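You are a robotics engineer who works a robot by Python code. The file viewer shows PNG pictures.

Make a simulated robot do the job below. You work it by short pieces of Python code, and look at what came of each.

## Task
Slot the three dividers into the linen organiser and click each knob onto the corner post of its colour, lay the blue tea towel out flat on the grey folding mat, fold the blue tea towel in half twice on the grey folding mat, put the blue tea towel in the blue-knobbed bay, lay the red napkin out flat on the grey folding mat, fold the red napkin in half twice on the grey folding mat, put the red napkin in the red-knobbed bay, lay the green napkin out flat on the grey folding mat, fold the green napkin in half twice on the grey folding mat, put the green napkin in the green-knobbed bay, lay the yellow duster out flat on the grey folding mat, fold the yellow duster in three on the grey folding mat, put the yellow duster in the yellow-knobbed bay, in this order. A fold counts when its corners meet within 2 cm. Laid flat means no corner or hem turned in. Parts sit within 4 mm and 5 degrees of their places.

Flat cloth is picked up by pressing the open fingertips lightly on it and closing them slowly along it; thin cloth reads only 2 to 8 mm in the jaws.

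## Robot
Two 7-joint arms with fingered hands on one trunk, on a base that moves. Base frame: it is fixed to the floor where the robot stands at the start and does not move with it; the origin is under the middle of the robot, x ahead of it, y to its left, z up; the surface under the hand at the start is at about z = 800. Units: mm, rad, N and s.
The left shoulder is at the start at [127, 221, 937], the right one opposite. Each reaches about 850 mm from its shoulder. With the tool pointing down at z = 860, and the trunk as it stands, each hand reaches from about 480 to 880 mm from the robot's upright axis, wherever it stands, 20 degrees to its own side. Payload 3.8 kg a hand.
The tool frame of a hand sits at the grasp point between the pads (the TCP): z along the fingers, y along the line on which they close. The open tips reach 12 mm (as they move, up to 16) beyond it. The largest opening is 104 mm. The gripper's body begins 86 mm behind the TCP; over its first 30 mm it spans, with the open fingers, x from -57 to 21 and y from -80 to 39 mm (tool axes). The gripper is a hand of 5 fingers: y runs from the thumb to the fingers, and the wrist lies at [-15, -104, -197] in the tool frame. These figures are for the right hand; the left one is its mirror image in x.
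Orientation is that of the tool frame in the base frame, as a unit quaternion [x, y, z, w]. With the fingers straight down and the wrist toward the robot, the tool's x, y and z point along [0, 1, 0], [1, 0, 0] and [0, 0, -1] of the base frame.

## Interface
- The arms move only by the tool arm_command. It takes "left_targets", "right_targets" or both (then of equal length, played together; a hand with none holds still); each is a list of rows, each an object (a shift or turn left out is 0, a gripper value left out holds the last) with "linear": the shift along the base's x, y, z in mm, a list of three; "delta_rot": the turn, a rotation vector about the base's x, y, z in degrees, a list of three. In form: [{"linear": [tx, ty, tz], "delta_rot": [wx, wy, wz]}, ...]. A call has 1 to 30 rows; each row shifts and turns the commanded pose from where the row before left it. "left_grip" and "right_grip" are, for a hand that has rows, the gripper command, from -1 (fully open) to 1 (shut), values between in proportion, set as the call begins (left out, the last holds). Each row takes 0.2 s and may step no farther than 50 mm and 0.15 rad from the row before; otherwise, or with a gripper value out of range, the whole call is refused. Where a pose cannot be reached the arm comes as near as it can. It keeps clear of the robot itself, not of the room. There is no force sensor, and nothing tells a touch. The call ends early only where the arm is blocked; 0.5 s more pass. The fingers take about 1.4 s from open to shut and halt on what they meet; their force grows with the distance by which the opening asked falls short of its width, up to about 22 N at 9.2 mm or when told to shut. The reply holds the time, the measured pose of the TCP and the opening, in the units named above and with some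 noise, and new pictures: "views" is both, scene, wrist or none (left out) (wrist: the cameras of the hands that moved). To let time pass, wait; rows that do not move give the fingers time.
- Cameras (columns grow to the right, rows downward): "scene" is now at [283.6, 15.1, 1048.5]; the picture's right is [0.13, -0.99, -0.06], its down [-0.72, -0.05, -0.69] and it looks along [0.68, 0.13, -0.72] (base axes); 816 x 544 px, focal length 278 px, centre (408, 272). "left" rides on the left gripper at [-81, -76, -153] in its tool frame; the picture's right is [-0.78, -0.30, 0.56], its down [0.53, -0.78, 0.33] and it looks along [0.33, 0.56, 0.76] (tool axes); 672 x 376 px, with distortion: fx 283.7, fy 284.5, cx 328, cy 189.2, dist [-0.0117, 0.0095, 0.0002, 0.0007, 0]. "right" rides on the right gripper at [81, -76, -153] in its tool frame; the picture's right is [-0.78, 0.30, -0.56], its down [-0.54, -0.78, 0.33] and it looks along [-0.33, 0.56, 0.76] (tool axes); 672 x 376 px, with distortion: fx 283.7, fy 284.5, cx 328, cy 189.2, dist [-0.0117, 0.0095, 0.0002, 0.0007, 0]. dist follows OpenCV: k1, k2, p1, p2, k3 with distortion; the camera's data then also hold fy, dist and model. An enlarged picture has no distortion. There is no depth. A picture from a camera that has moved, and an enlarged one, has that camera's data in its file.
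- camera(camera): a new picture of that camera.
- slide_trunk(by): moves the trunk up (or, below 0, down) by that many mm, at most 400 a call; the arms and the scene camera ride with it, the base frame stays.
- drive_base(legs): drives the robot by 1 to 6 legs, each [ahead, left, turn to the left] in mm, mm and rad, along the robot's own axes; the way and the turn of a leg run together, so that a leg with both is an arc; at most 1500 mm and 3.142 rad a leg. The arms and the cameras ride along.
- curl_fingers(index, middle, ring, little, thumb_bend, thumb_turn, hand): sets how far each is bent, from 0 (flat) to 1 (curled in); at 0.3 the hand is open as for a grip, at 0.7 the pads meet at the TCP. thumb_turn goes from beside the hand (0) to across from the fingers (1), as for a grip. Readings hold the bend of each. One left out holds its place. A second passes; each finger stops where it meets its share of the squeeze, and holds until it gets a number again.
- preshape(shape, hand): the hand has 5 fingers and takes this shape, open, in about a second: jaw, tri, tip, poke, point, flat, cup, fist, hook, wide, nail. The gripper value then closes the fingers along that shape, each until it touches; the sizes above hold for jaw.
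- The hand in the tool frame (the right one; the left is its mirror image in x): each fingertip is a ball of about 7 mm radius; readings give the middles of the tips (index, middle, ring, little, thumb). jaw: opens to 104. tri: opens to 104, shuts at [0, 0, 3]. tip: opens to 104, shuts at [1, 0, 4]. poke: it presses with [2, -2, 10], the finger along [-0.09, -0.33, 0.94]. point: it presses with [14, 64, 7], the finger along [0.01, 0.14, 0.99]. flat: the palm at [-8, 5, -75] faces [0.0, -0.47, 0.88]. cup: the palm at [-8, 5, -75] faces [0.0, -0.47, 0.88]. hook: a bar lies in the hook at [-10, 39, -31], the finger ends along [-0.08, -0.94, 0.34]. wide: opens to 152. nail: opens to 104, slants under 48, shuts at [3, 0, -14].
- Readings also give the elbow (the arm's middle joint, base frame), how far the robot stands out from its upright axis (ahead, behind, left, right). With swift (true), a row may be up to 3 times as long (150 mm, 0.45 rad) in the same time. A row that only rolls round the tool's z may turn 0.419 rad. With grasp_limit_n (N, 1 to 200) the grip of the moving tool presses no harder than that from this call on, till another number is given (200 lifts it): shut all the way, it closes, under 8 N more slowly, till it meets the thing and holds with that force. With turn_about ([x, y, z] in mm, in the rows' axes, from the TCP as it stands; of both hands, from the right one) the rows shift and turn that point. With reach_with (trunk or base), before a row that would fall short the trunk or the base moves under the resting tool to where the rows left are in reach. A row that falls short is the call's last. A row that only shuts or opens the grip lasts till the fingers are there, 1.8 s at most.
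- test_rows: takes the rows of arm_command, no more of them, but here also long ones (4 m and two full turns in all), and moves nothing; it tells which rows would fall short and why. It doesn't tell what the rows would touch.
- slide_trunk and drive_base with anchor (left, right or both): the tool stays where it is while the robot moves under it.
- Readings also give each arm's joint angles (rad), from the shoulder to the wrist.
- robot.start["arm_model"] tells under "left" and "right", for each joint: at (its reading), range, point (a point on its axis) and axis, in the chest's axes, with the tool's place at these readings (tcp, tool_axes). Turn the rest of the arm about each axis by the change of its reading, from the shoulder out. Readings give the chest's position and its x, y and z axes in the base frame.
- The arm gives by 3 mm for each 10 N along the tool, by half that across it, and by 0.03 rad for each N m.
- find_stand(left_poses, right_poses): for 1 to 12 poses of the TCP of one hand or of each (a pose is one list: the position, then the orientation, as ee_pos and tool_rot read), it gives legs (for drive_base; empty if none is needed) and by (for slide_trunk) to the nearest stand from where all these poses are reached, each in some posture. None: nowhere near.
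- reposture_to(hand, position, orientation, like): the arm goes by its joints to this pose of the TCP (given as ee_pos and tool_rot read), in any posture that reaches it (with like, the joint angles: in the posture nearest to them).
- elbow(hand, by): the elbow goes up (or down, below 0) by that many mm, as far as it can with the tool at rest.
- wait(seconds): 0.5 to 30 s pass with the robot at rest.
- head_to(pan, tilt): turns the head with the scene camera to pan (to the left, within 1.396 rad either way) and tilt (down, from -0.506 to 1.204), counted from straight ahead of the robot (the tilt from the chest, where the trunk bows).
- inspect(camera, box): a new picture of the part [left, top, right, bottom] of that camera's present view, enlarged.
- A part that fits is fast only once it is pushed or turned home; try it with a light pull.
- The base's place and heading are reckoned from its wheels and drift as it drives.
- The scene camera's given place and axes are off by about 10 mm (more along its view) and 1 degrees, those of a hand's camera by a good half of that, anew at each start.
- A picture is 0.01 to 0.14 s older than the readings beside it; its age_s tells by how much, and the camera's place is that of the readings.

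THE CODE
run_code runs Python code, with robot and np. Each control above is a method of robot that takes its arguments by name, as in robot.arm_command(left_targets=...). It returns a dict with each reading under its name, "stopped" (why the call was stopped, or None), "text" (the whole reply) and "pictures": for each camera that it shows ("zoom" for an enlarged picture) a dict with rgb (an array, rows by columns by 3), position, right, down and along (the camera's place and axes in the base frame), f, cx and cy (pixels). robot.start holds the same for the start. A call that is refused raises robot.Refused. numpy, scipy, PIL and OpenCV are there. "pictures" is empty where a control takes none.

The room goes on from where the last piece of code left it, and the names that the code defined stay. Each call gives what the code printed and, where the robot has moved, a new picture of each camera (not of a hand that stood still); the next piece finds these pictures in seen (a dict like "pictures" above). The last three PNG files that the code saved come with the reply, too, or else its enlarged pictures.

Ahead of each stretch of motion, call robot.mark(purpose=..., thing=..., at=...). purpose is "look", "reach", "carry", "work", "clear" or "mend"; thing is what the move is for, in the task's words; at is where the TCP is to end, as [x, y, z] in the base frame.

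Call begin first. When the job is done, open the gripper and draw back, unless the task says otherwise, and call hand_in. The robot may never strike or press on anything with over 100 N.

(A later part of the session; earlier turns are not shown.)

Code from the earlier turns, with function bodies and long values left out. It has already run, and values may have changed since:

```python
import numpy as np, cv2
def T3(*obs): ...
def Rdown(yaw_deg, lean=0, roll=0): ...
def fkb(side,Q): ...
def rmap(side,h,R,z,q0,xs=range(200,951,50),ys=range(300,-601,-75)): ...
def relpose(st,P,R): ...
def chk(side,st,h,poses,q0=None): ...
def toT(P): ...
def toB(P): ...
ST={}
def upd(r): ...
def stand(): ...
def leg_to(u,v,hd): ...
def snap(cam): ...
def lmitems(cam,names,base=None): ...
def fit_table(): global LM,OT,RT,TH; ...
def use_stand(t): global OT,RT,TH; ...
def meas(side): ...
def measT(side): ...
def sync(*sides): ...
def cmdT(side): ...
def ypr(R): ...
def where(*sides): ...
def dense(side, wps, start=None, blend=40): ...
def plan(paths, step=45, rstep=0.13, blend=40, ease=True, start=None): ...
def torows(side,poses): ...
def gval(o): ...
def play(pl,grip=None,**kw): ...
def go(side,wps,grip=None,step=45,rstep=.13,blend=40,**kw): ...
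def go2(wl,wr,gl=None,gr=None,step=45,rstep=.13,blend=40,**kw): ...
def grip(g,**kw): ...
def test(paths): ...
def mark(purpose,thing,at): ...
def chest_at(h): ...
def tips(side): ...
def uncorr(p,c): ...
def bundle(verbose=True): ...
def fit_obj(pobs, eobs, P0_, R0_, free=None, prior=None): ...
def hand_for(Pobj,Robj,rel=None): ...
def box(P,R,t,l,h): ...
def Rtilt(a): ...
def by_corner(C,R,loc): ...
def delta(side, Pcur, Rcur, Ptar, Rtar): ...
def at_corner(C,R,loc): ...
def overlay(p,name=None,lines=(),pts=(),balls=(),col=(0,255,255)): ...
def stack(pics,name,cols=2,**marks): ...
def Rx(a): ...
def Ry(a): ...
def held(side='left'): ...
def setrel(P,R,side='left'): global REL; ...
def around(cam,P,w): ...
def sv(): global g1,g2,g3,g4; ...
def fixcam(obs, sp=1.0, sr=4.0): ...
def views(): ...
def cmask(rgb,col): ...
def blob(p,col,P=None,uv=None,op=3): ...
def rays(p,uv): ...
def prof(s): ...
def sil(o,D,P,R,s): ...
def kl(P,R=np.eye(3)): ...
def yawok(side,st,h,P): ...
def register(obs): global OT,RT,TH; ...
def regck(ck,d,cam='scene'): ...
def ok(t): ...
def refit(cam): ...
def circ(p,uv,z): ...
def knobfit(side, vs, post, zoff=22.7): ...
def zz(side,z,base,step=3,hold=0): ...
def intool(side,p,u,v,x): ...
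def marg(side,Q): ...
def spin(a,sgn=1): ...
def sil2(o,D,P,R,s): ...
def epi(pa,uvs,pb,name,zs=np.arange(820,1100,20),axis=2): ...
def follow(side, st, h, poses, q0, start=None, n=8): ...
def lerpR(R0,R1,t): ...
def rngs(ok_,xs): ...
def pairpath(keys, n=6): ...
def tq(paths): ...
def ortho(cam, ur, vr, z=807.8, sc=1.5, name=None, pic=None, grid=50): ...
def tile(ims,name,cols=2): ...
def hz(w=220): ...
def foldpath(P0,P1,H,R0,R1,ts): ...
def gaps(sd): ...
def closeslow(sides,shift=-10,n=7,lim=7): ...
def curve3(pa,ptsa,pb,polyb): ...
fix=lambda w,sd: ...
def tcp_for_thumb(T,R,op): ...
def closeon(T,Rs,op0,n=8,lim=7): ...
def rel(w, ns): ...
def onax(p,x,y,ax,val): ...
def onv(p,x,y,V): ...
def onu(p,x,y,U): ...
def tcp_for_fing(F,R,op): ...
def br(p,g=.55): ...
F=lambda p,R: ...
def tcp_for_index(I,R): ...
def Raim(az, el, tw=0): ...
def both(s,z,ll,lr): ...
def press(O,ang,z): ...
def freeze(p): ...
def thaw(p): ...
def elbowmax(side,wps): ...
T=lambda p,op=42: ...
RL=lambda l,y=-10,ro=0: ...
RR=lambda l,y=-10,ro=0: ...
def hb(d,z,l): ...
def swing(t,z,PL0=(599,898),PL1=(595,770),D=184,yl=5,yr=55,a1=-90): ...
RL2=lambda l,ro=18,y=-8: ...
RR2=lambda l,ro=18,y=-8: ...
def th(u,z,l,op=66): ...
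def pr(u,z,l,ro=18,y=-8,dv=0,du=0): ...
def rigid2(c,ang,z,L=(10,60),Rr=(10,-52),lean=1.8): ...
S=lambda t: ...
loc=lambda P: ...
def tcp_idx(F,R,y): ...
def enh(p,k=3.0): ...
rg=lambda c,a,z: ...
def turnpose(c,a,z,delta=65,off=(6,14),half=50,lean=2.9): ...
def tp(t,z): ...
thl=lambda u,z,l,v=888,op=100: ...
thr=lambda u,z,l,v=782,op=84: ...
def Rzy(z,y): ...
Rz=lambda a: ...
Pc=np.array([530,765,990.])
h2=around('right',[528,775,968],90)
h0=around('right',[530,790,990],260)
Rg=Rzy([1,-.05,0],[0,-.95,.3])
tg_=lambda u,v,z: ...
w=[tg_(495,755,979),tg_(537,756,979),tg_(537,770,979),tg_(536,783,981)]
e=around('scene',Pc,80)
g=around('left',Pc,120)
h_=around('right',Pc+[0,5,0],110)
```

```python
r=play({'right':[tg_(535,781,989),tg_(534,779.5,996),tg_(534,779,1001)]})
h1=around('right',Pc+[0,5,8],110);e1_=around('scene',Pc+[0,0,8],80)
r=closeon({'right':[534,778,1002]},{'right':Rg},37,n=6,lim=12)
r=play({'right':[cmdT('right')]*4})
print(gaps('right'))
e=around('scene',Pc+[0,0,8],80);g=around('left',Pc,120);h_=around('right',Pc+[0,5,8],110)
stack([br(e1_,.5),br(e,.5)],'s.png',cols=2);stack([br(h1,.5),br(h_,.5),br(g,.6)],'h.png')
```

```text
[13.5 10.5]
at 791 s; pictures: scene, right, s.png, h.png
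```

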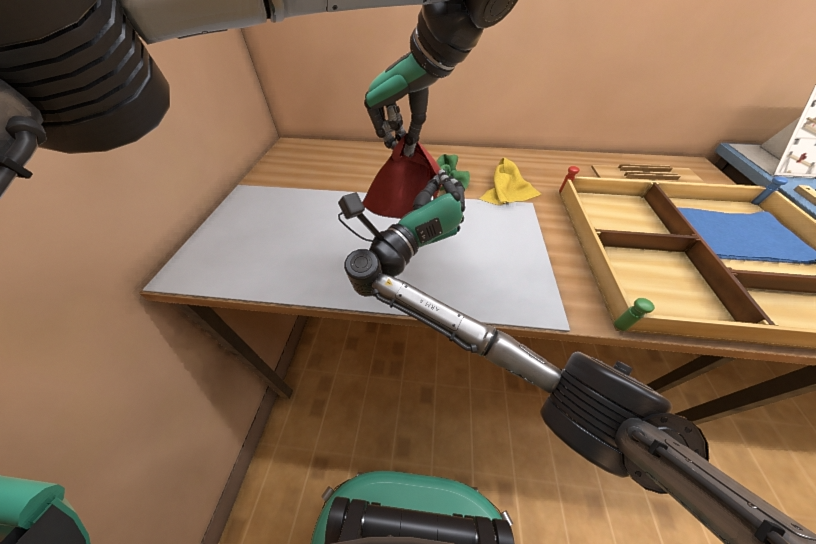

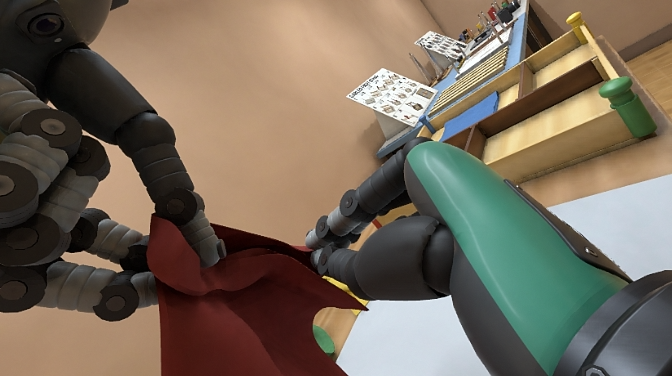

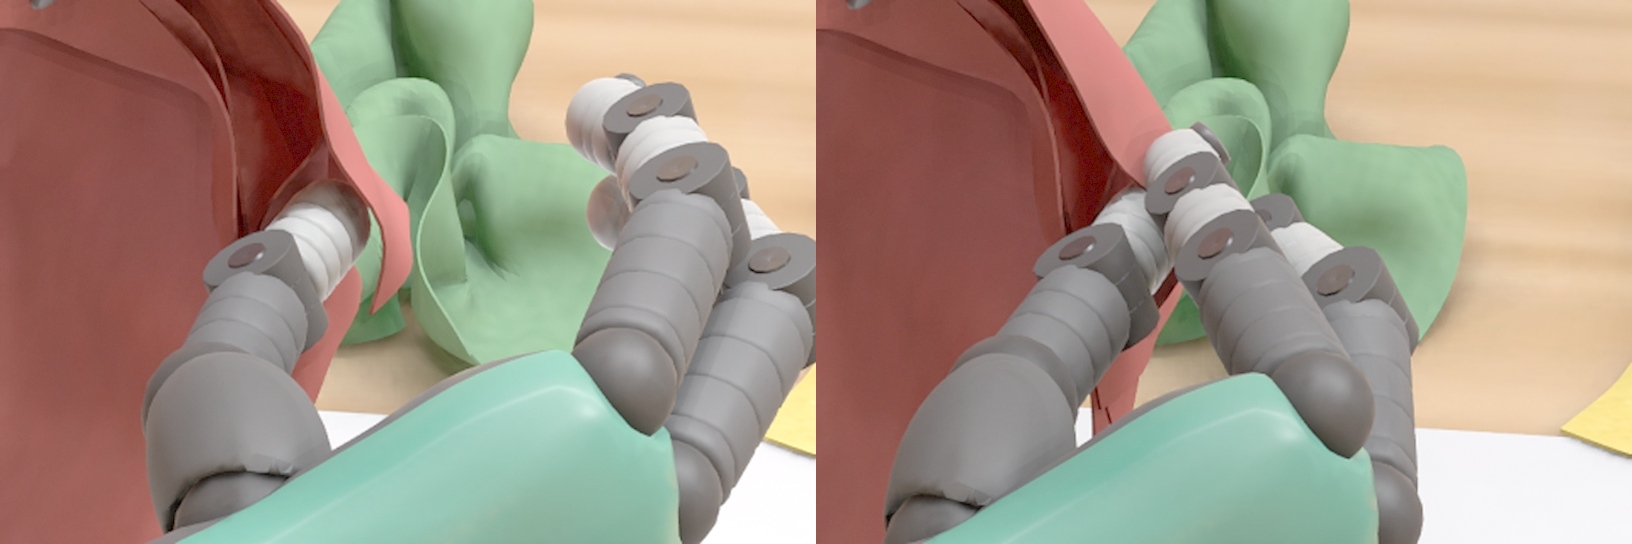

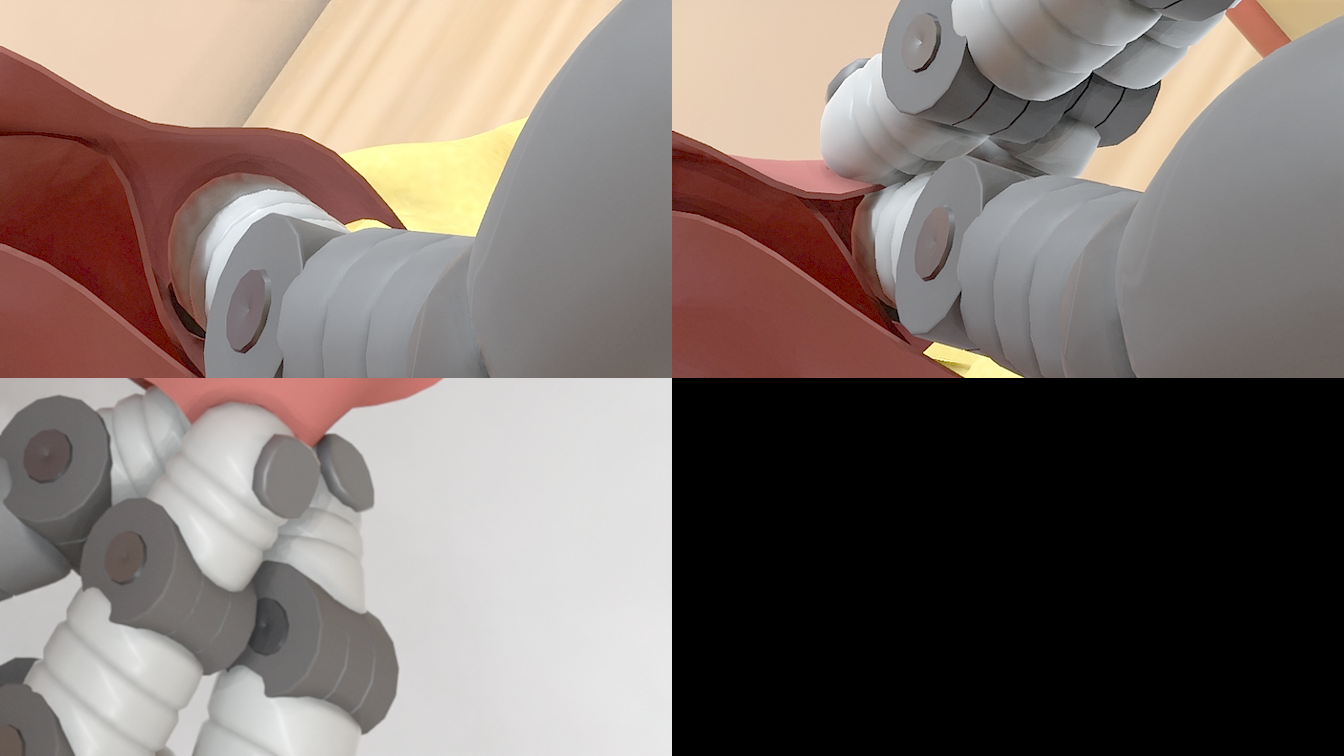

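```python
P0,R0=cmdT('left')
mark('mend','red napkin',[560,760,1290])
r=play({'left':[(P0,R0),(P0+[0,3,3],R0),(P0+[0,10,14],R0)]},{'left':48})
print(gaps('right'))
RLh=Rdown(-22,0,-85);RRh=Rdown(5,0,85)
wl=[(np.array([520,920,1120.]),Rdown(30,0,-25)),(np.array([500,980,1100.]),Rdown(-5,0,-60)),(np.array([510,960,1030.]),RLh)]
Pr,Rr=cmdT('right')
wr=[(Pr+[0,-5,40],Rr),(np.array([550,770,1160.]),lerpR(Rr,RRh,.5)),(np.array([560,770,1290.]),RRh)]
t=tq({'left':wl,'right':wr});print(t)
if t.startswith('every'):
    r=go2(wl,wr,step=30,rstep=.12)
    r=upd(robot.wait(seconds=1.5))
    print(gaps('right'))
    e=around('scene',[560,780,1070],560);stack([br(e,.6)],'s.png',cols=1)
```

```text
[13.5 10.5]
every row is in reach
[12.6  8.8]
at 800 s; pictures: scene, right, left, s.png
```

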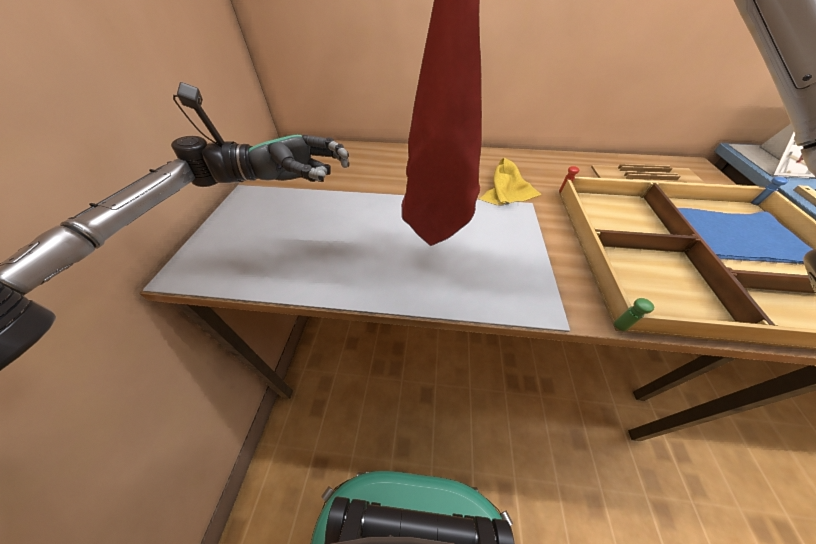

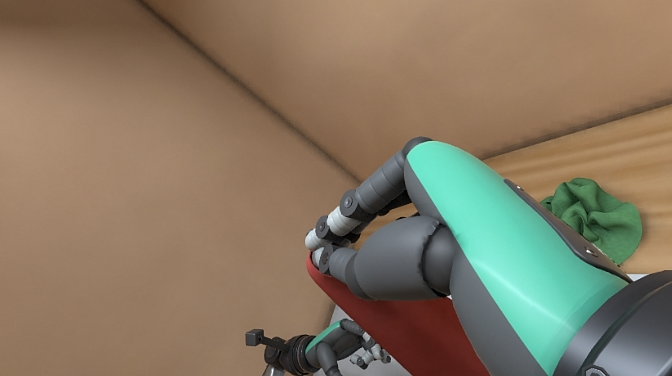

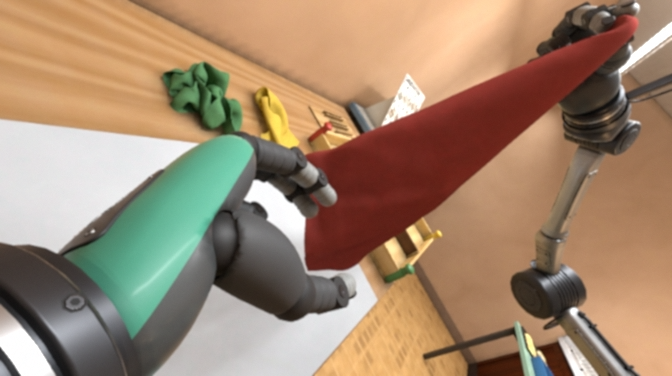

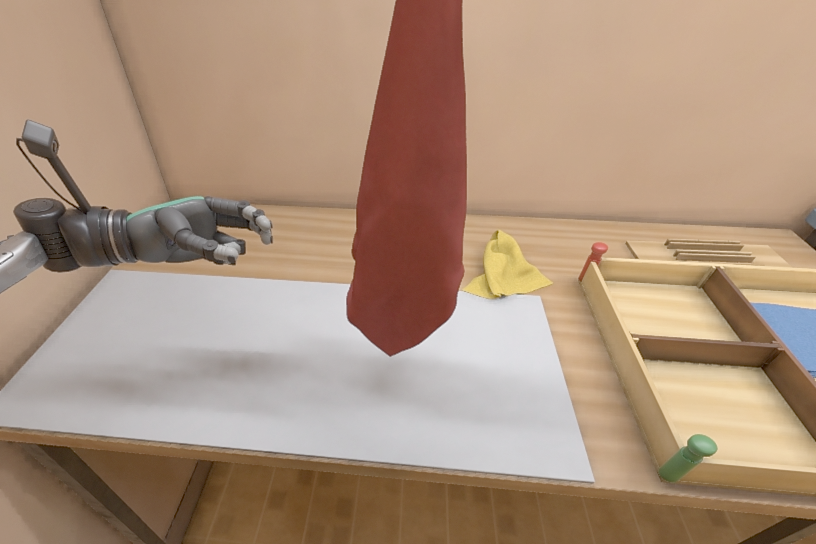

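```python
for P_,R_,nm in [([560,760,1260],Rdown(0,0,40),'0,0,40'),([560,760,1260],Rdown(0,30,20),'0,30,20'),([560,760,1220],Rdown(0,0,10),'0,0,10'),([560,760,1260],Rdown(30,20,20),'30,20,20'),([560,760,1260],Rdown(0,0,15),'0,0,15 hi'),([560,760,1290],Rdown(60,0,80),'60,0,80'),([560,760,1290],Rdown(-80,0,80),'-80,0,80')]:
    print(nm,tq({'right':[(np.array(P_,float),R_)]})[:120])
stack([br(around('left',[560,770,1280],160),.6),br(around('right',[560,770,1280],160),.6)],'h.png')
```

```text
0,0,40 every row is in reach
0,30,20 every row is in reach
0,0,10 every row is in reach
30,20,20 every row is in reach
0,0,15 hi every row is in reach
60,0,80 right hand would fall short: row 1 (row 1: the arm is stretched; short by 5.0 mm and 0.454 rad; no clear posture reaches
-80,0,80 every row is in reach
at 804 s; pictures: scene, h.png
```

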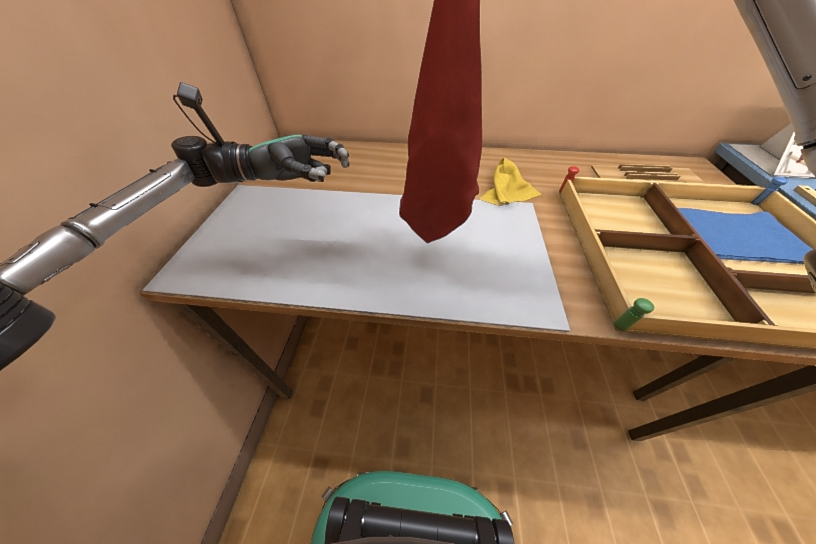

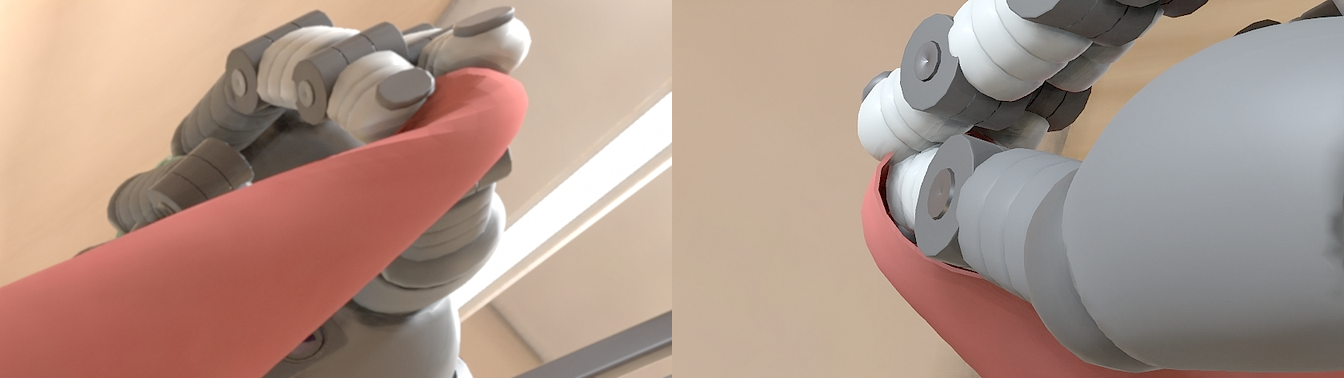

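```python
w=[(np.array([560,755,1275.]),Rdown(0,0,45)),(np.array([560,750,1260.]),Rdown(0,0,8))]
t=tq({'right':w});print(t)
if t.startswith('every'):
    mark('mend','red napkin',w[-1][0])
    r=go('right',w,step=30,rstep=.11)
    r=upd(robot.wait(seconds=1.5))
    print(gaps('right'))
    e=around('scene',[560,780,1020],420);stack([br(e,.6)],'s.png',cols=1)
    stack([br(snap('left'),.6),br(snap('right'),.6)],'h.png')
```

```text
every row is in reach
[12.4  8.4]
at 809 s; pictures: scene, right, s.png, h.png
```

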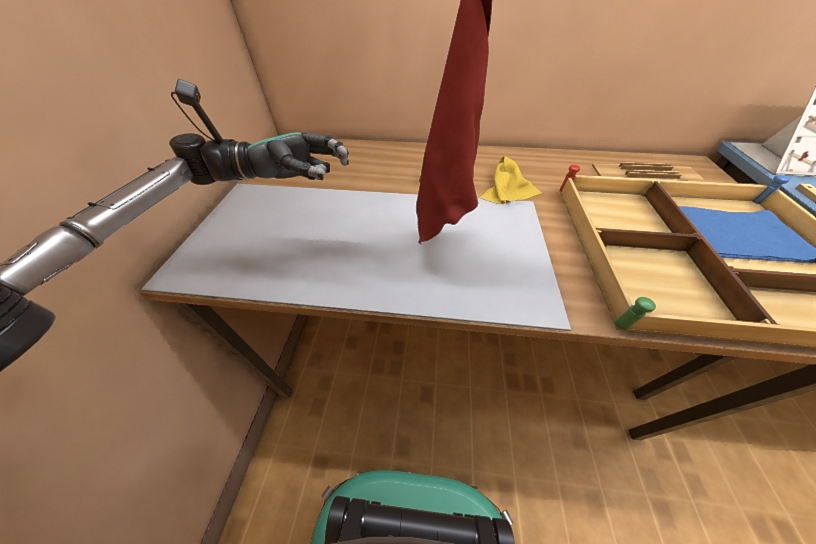

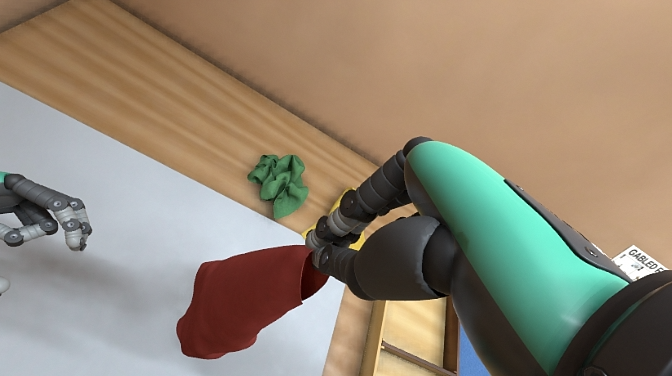

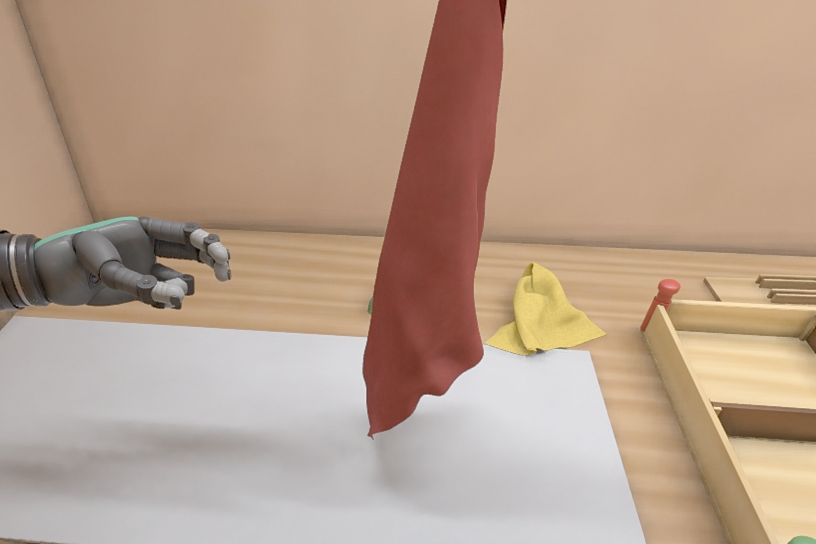

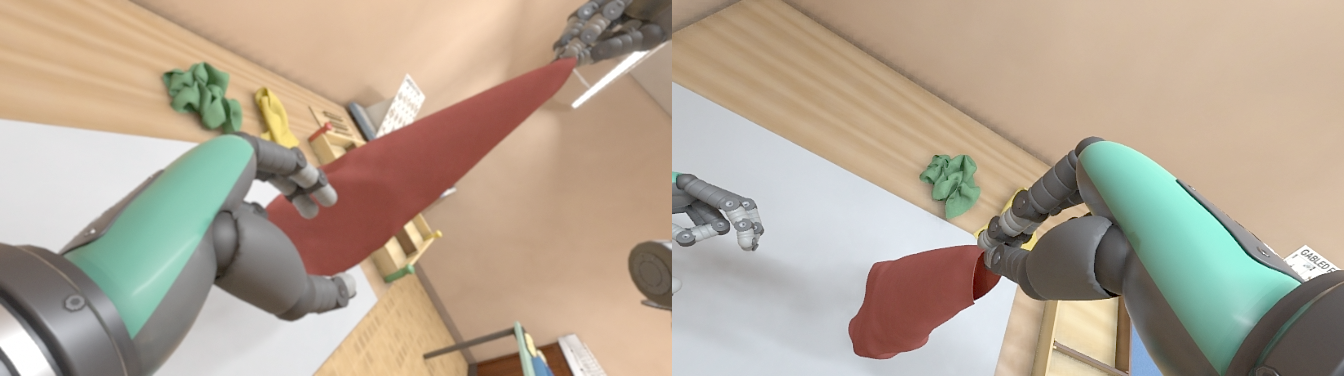

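```python
w=[(np.array([575,760,1268.]),Rdown(-45,0,0)),(np.array([590,770,1275.]),Rdown(-88,0,-5))]
t=tq({'right':w});print(t)
if t.startswith('every'):
    mark('mend','red napkin',w[-1][0])
    r=go('right',w,step=30,rstep=.11)
    r=upd(robot.wait(seconds=1.5))
    print(gaps('right'))
    e=around('scene',[580,780,1020],420);stack([br(e,.6)],'s.png',cols=1)
    stack([br(snap('left'),.6),br(snap('right'),.6)],'h.png')
```

```text
right hand would fall short: row 1, 2 (row 1: the arm is stretched; short by 9.0 mm and 0.314 rad; no clear posture reaches the last pose from here; it does with the base
at 809 s; pictures: scene
```

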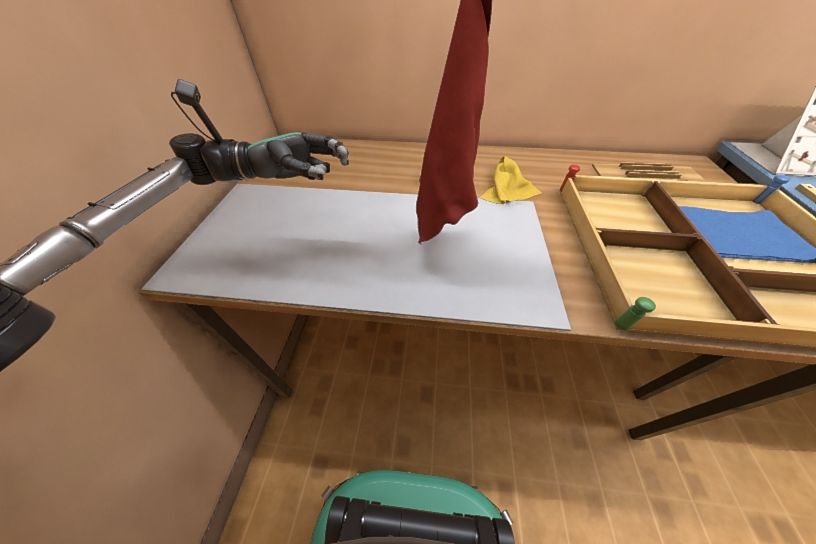

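```python
for yw,ro,P_ in [(-88,35,[560,740,1270]),(-88,50,[570,760,1275]),(-100,60,[570,720,1275]),(-115,70,[570,700,1280]),(-130,75,[560,660,1280]),(-88,25,[520,700,1260])]:
    w=[((np.array(P_)+[560,750,1260])/2,Rdown(yw/2,0,(ro+8)/2+8)),(np.array(P_,float),Rdown(yw,0,ro))]
    print(yw,ro,tq({'right':w})[:130])
```

```text
-88 35 every row is in reach
-88 50 every row is in reach
-100 60 every row is in reach
-115 70 every row is in reach
-130 75 right hand would fall short: row 2 (row 2: joint 6, 7 at its end (1 is at the shoulder); short by 11.0 mm and 0.297 rad; another p
-88 25 every row is in reach
at 809 s; pictures: scene
```

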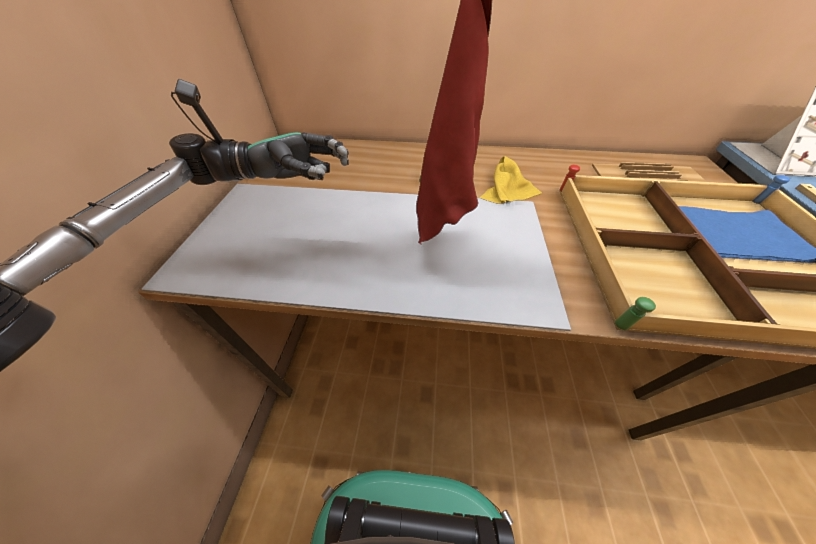

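```python
w=[(np.array([560,745,1268.]),Rdown(-44,0,29)),(np.array([560,740,1275.]),Rdown(-90,0,34))]
t=tq({'right':w});print(t)
if t.startswith('every'):
    mark('mend','red napkin',w[-1][0])
    r=go('right',w,step=30,rstep=.10)
    r=upd(robot.wait(seconds=1.5))
    print(gaps('right'))
    e=around('scene',[560,750,1020],360);stack([br(e,.55)],'s.png',cols=1)
    stack([br(snap('left'),.6),br(snap('right'),.6)],'h.png')
```

```text
every row is in reach
[12.9  9.4]
at 815 s; pictures: scene, right, s.png, h.png
```

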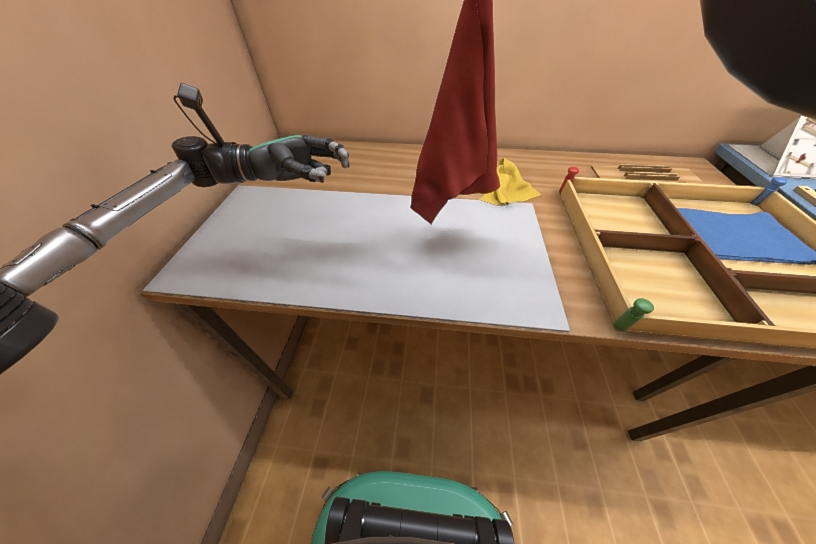

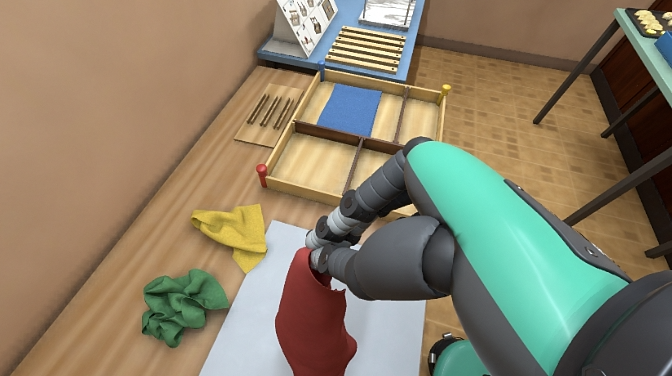

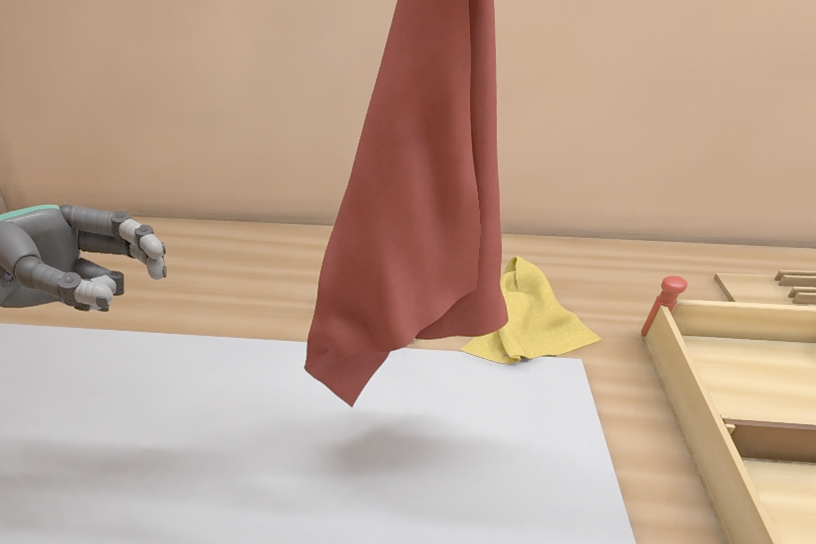

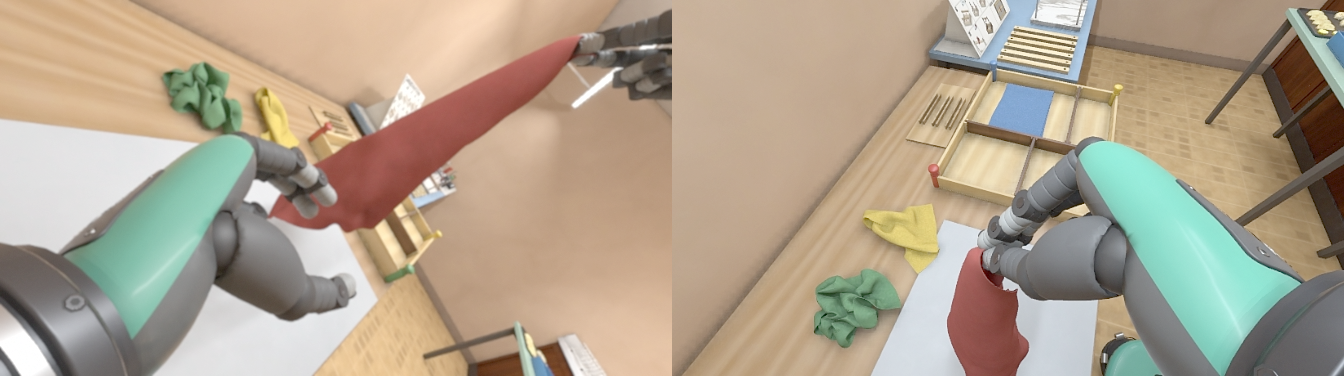

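```python
r=upd(robot.wait(seconds=2))
Pc=np.array([540,720,990.])
e=around('scene',Pc,200);g=around('left',Pc,260);h_=around('right',Pc,220)
stack([enh(br(e,.55),2)],'s.png',cols=1);stack([br(g,.6),br(h_,.5)],'h.png')
```

```text
at 817 s; pictures: scene, s.png, h.png
```

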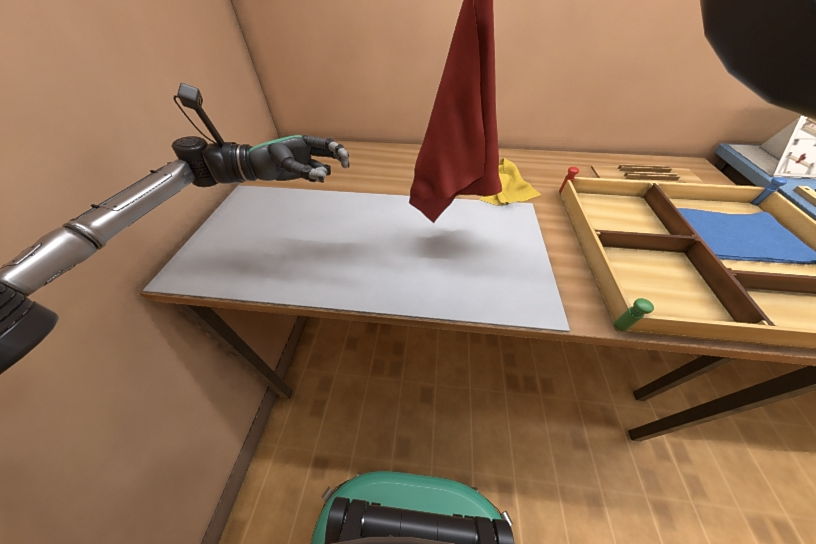

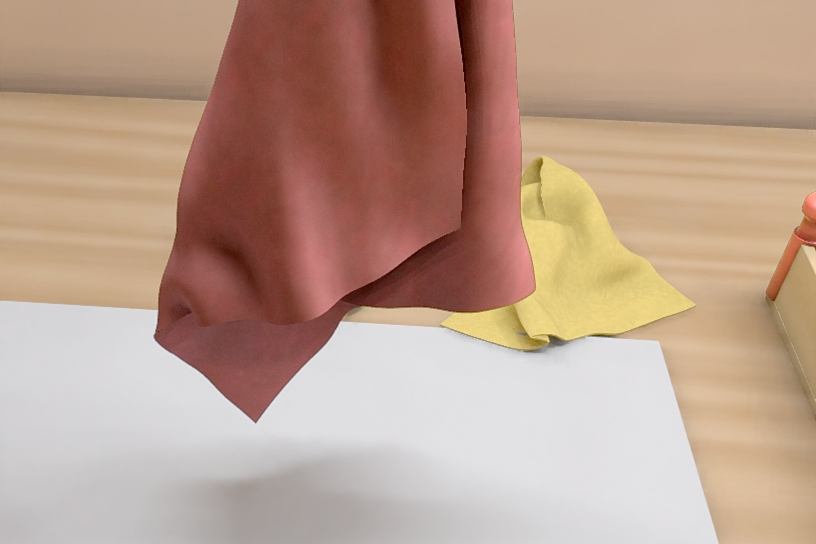

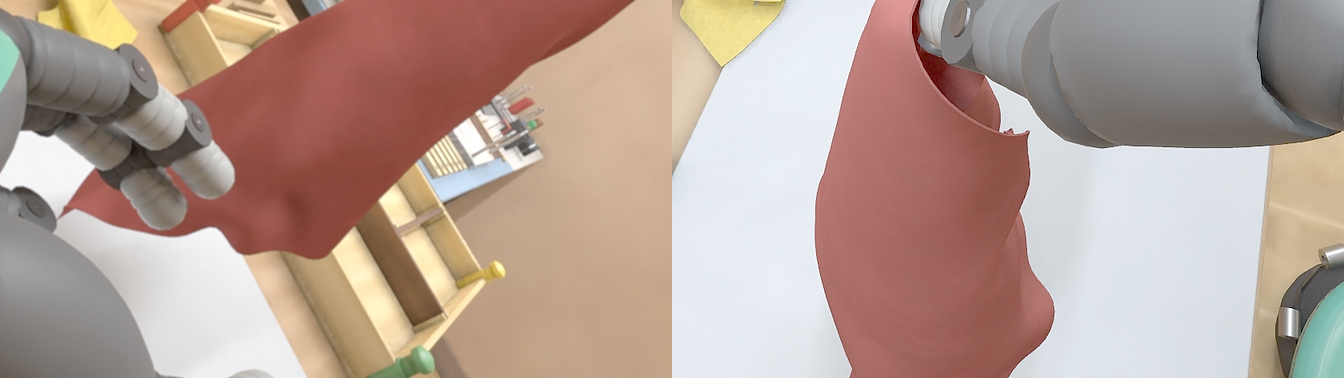

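```python
for yw,l,ro,P_ in [(100,0,5,[470,700,1200]),(100,0,-20,[470,700,1230]),(110,20,-20,[470,700,1230]),(110,40,-20,[480,720,1260]),(80,0,0,[500,720,1220]),(90,30,0,[480,720,1260]),(120,40,-40,[480,700,1260]),(90,60,-30,[500,760,1280])]:
    P0,R0=cmdT('right');P_=np.array(P_,float)
    w=[((P0*2+P_)/3,Rdown(-25,l/3,25)),((P0+P_*2)/3,Rdown(40,l*2/3,(ro+25)/2)),(P_,Rdown(yw,l,ro))]
    print(yw,l,ro,tq({'right':w})[:150])
```

```text
100 0 5 every row is in reach
100 0 -20 every row is in reach
110 20 -20 every row is in reach
110 40 -20 every row is in reach
80 0 0 every row is in reach
90 30 0 every row is in reach
120 40 -40 every row is in reach
90 60 -30 every row is in reach
at 817 s; pictures: scene
```

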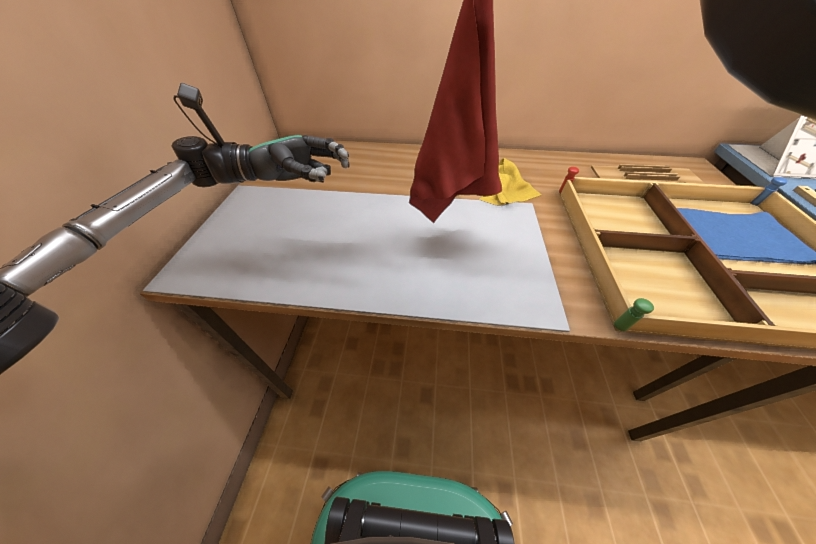

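```python
P0,R0=cmdT('right');P_=np.array([490,730,1270.])
w=[((P0*2+P_)/3,Rdown(-25,7,25)),((P0+P_*2)/3,Rdown(45,15,8)),(P_,Rdown(118,22,-12))]
t=tq({'right':w});print(t)
if t.startswith('every'):
    mark('mend','red napkin',w[-1][0])
    r=go('right',w,step=30,rstep=.13)
    r=upd(robot.wait(seconds=2.5))
    print(gaps('right'))
    Pc=np.array([500,760,990.])
    e=around('scene',Pc,260);g=around('left',Pc,300);h_=around('right',Pc,260)
    stack([enh(br(e,.55),2)],'s.png',cols=1);stack([enh(br(g,.6),1.5),br(h_,.5)],'h.png')
```

```text
every row is in reach
[10.3  8.6]
at 826 s; pictures: scene, right, s.png, h.png
```

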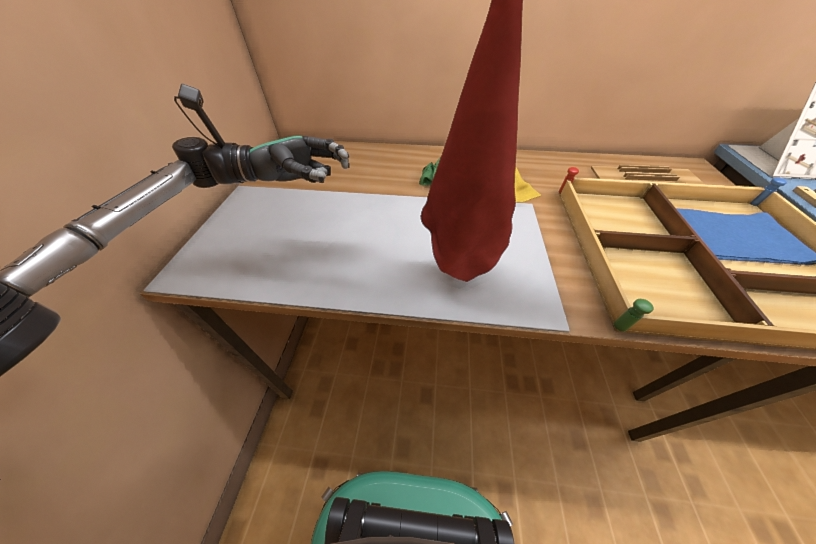

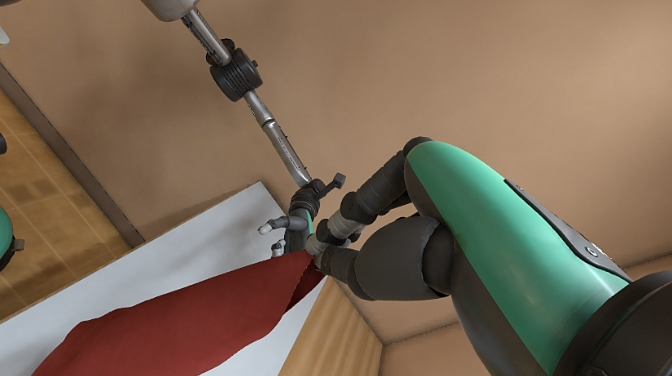

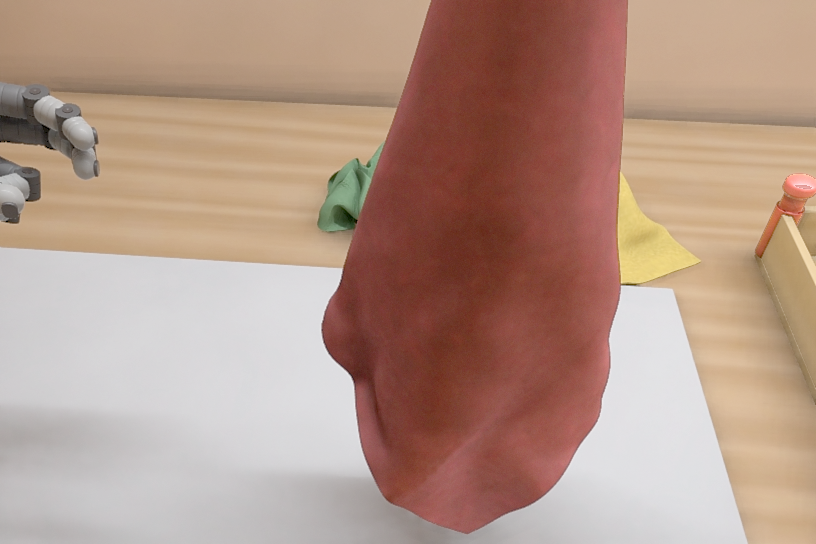

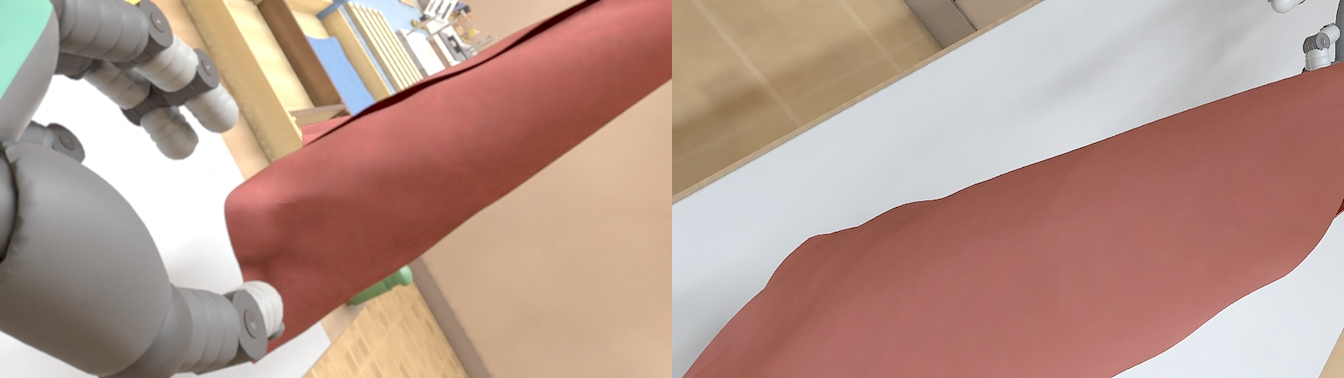

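```python
Pt=cmdT('right')[0]
stack([br(around('right',Pt,70),.5),br(around('left',Pt,120),.5),br(around('left',[545,745,1000],150),.5),br(around('left',[480,730,860],200),.5)],'h.png')
print(np.round(ST['right_fingertips'],1)[[0,1,4]])
```

```text
[[ 7.8 -2.3  2.8]
 [-6.7  0.8  5.5]
 [-1.8 -5.9  3.2]]
at 826 s; pictures: h.png
```

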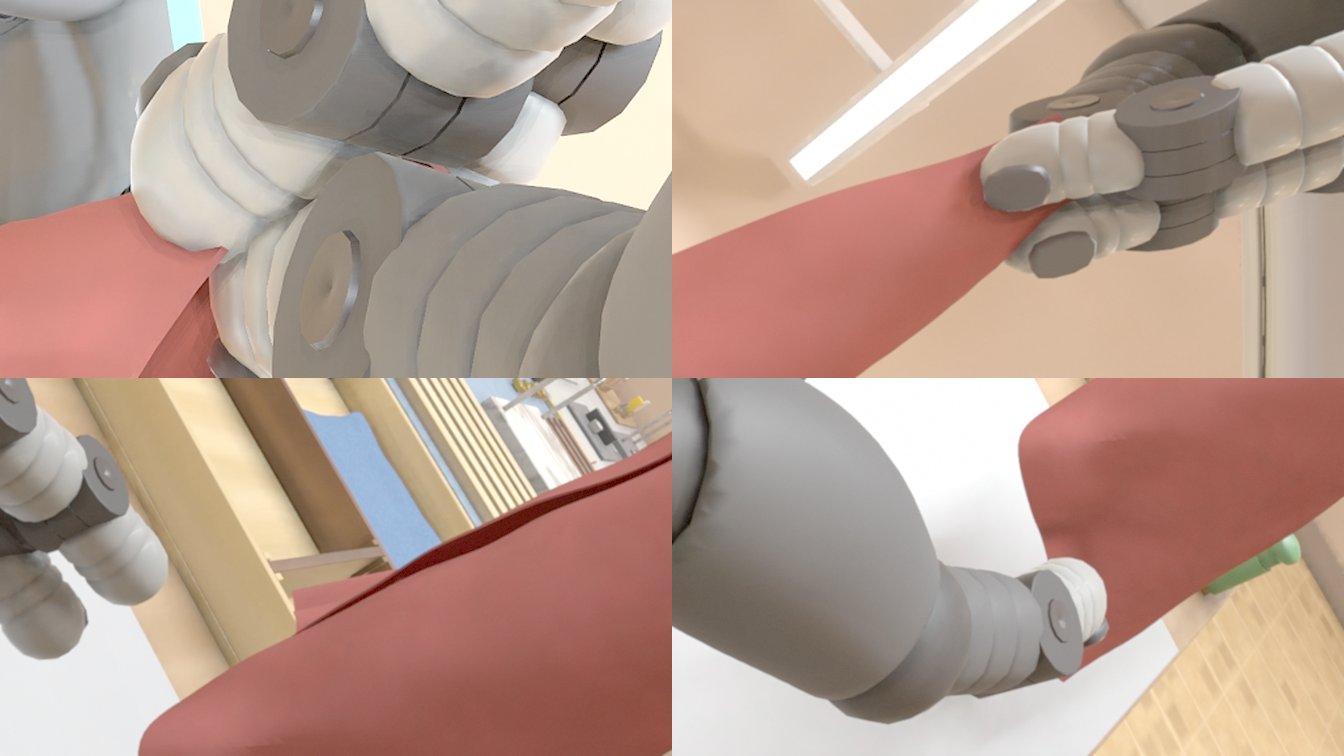

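```python
gA=freeze(around('left',[545,745,1010],170))
RLh=Rdown(-12,0,-85);P_=np.array([560,865,1010.])
t=tq({'left':[(P_,RLh)]});print(t)
if t.startswith('every'):
    mark('mend','red napkin',P_)
    r=go('left',[(P_,RLh)],grip=40,step=30)
    gB=around('left',[545,745,1010],170)
    stack([enh(br(thaw(gA),.6),1.5),enh(br(gB,.6),1.5)],'h.png')
```

```text
every row is in reach
at 828 s; pictures: scene, left, h.png
```

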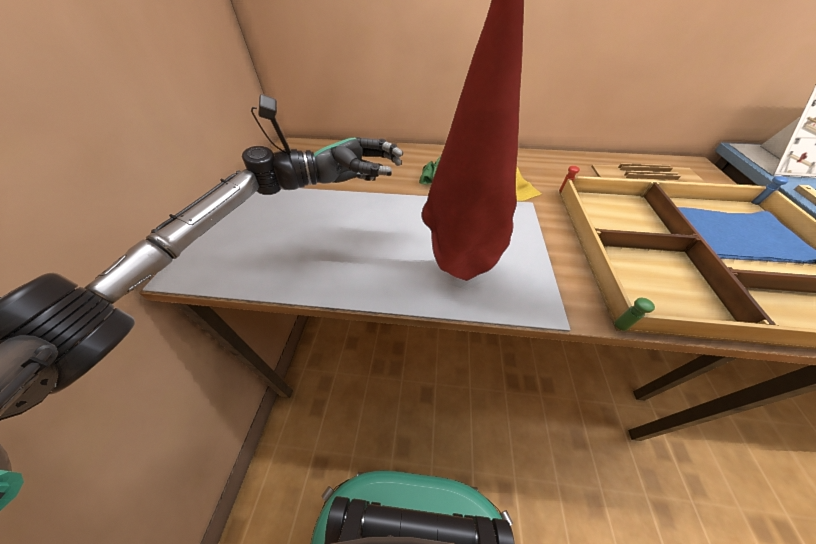

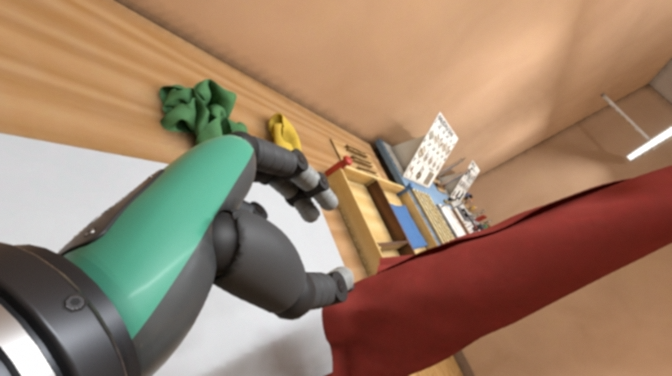

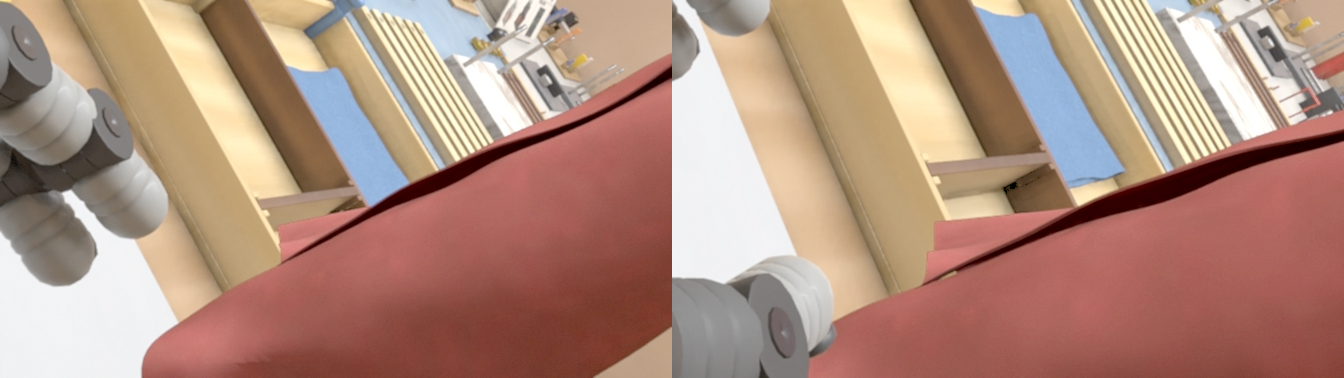

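```python
P0,R0=cmdT('right')
wr=[(P0+[10,0,55],R0)];wl=[(np.array([490,880,950.]),Rdown(-10,0,-72))]
t=tq({'left':wl,'right':wr});print(t)
if t.startswith('every'):
    mark('mend','red napkin',wl[-1][0])
    r=go2(wl,wr,gl=50,step=25)
    r=upd(robot.wait(seconds=1.5))
    Pc=np.array([480,745,930.])
    e=around('scene',Pc,200);g=around('left',Pc,260)
    stack([enh(br(e,.55),2)],'s.png',cols=1);stack([enh(br(g,.6),1.5)],'h.png',cols=1)
```

```text
right hand would fall short: row 1 (row 1: the arm is stretched; short by 54.0 mm and 0.0 rad; the last pose is in reach with the trunk moved by 200.0 mm; with reach_with
at 828 s; pictures: scene
```

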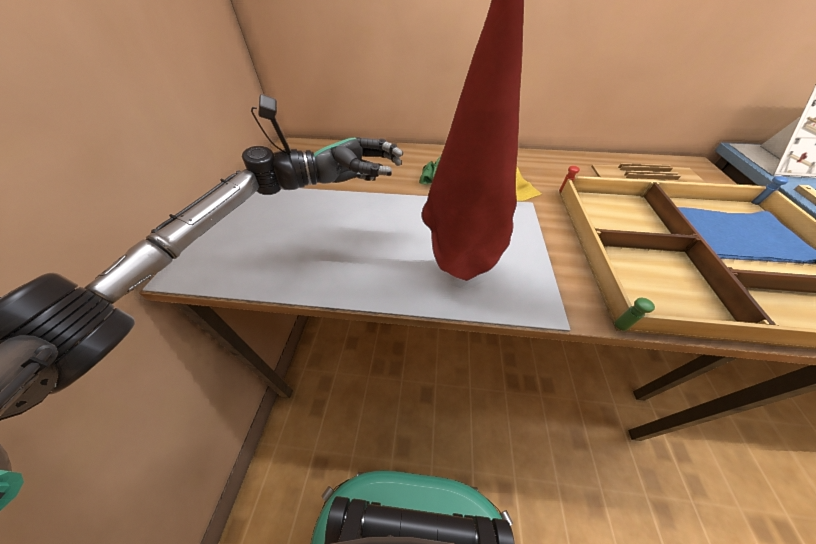

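```python
wl=[(np.array([520,875,975.]),Rdown(-10,0,-75)),(np.array([470,860,925.]),Rdown(-10,0,-62))]
t=tq({'left':wl});print(t)
if t.startswith('every'):
    mark('mend','red napkin',wl[-1][0])
    r=go('left',wl,grip=50,step=30)
    Pc=np.array([470,745,880.])
    e=around('scene',Pc,170);g=around('left',Pc,240)
    stack([enh(br(e,.55),2)],'s.png',cols=1);stack([enh(br(g,.6),1.5)],'h.png',cols=1)
```

```text
every row is in reach
at 829 s; pictures: scene, left, s.png, h.png
```

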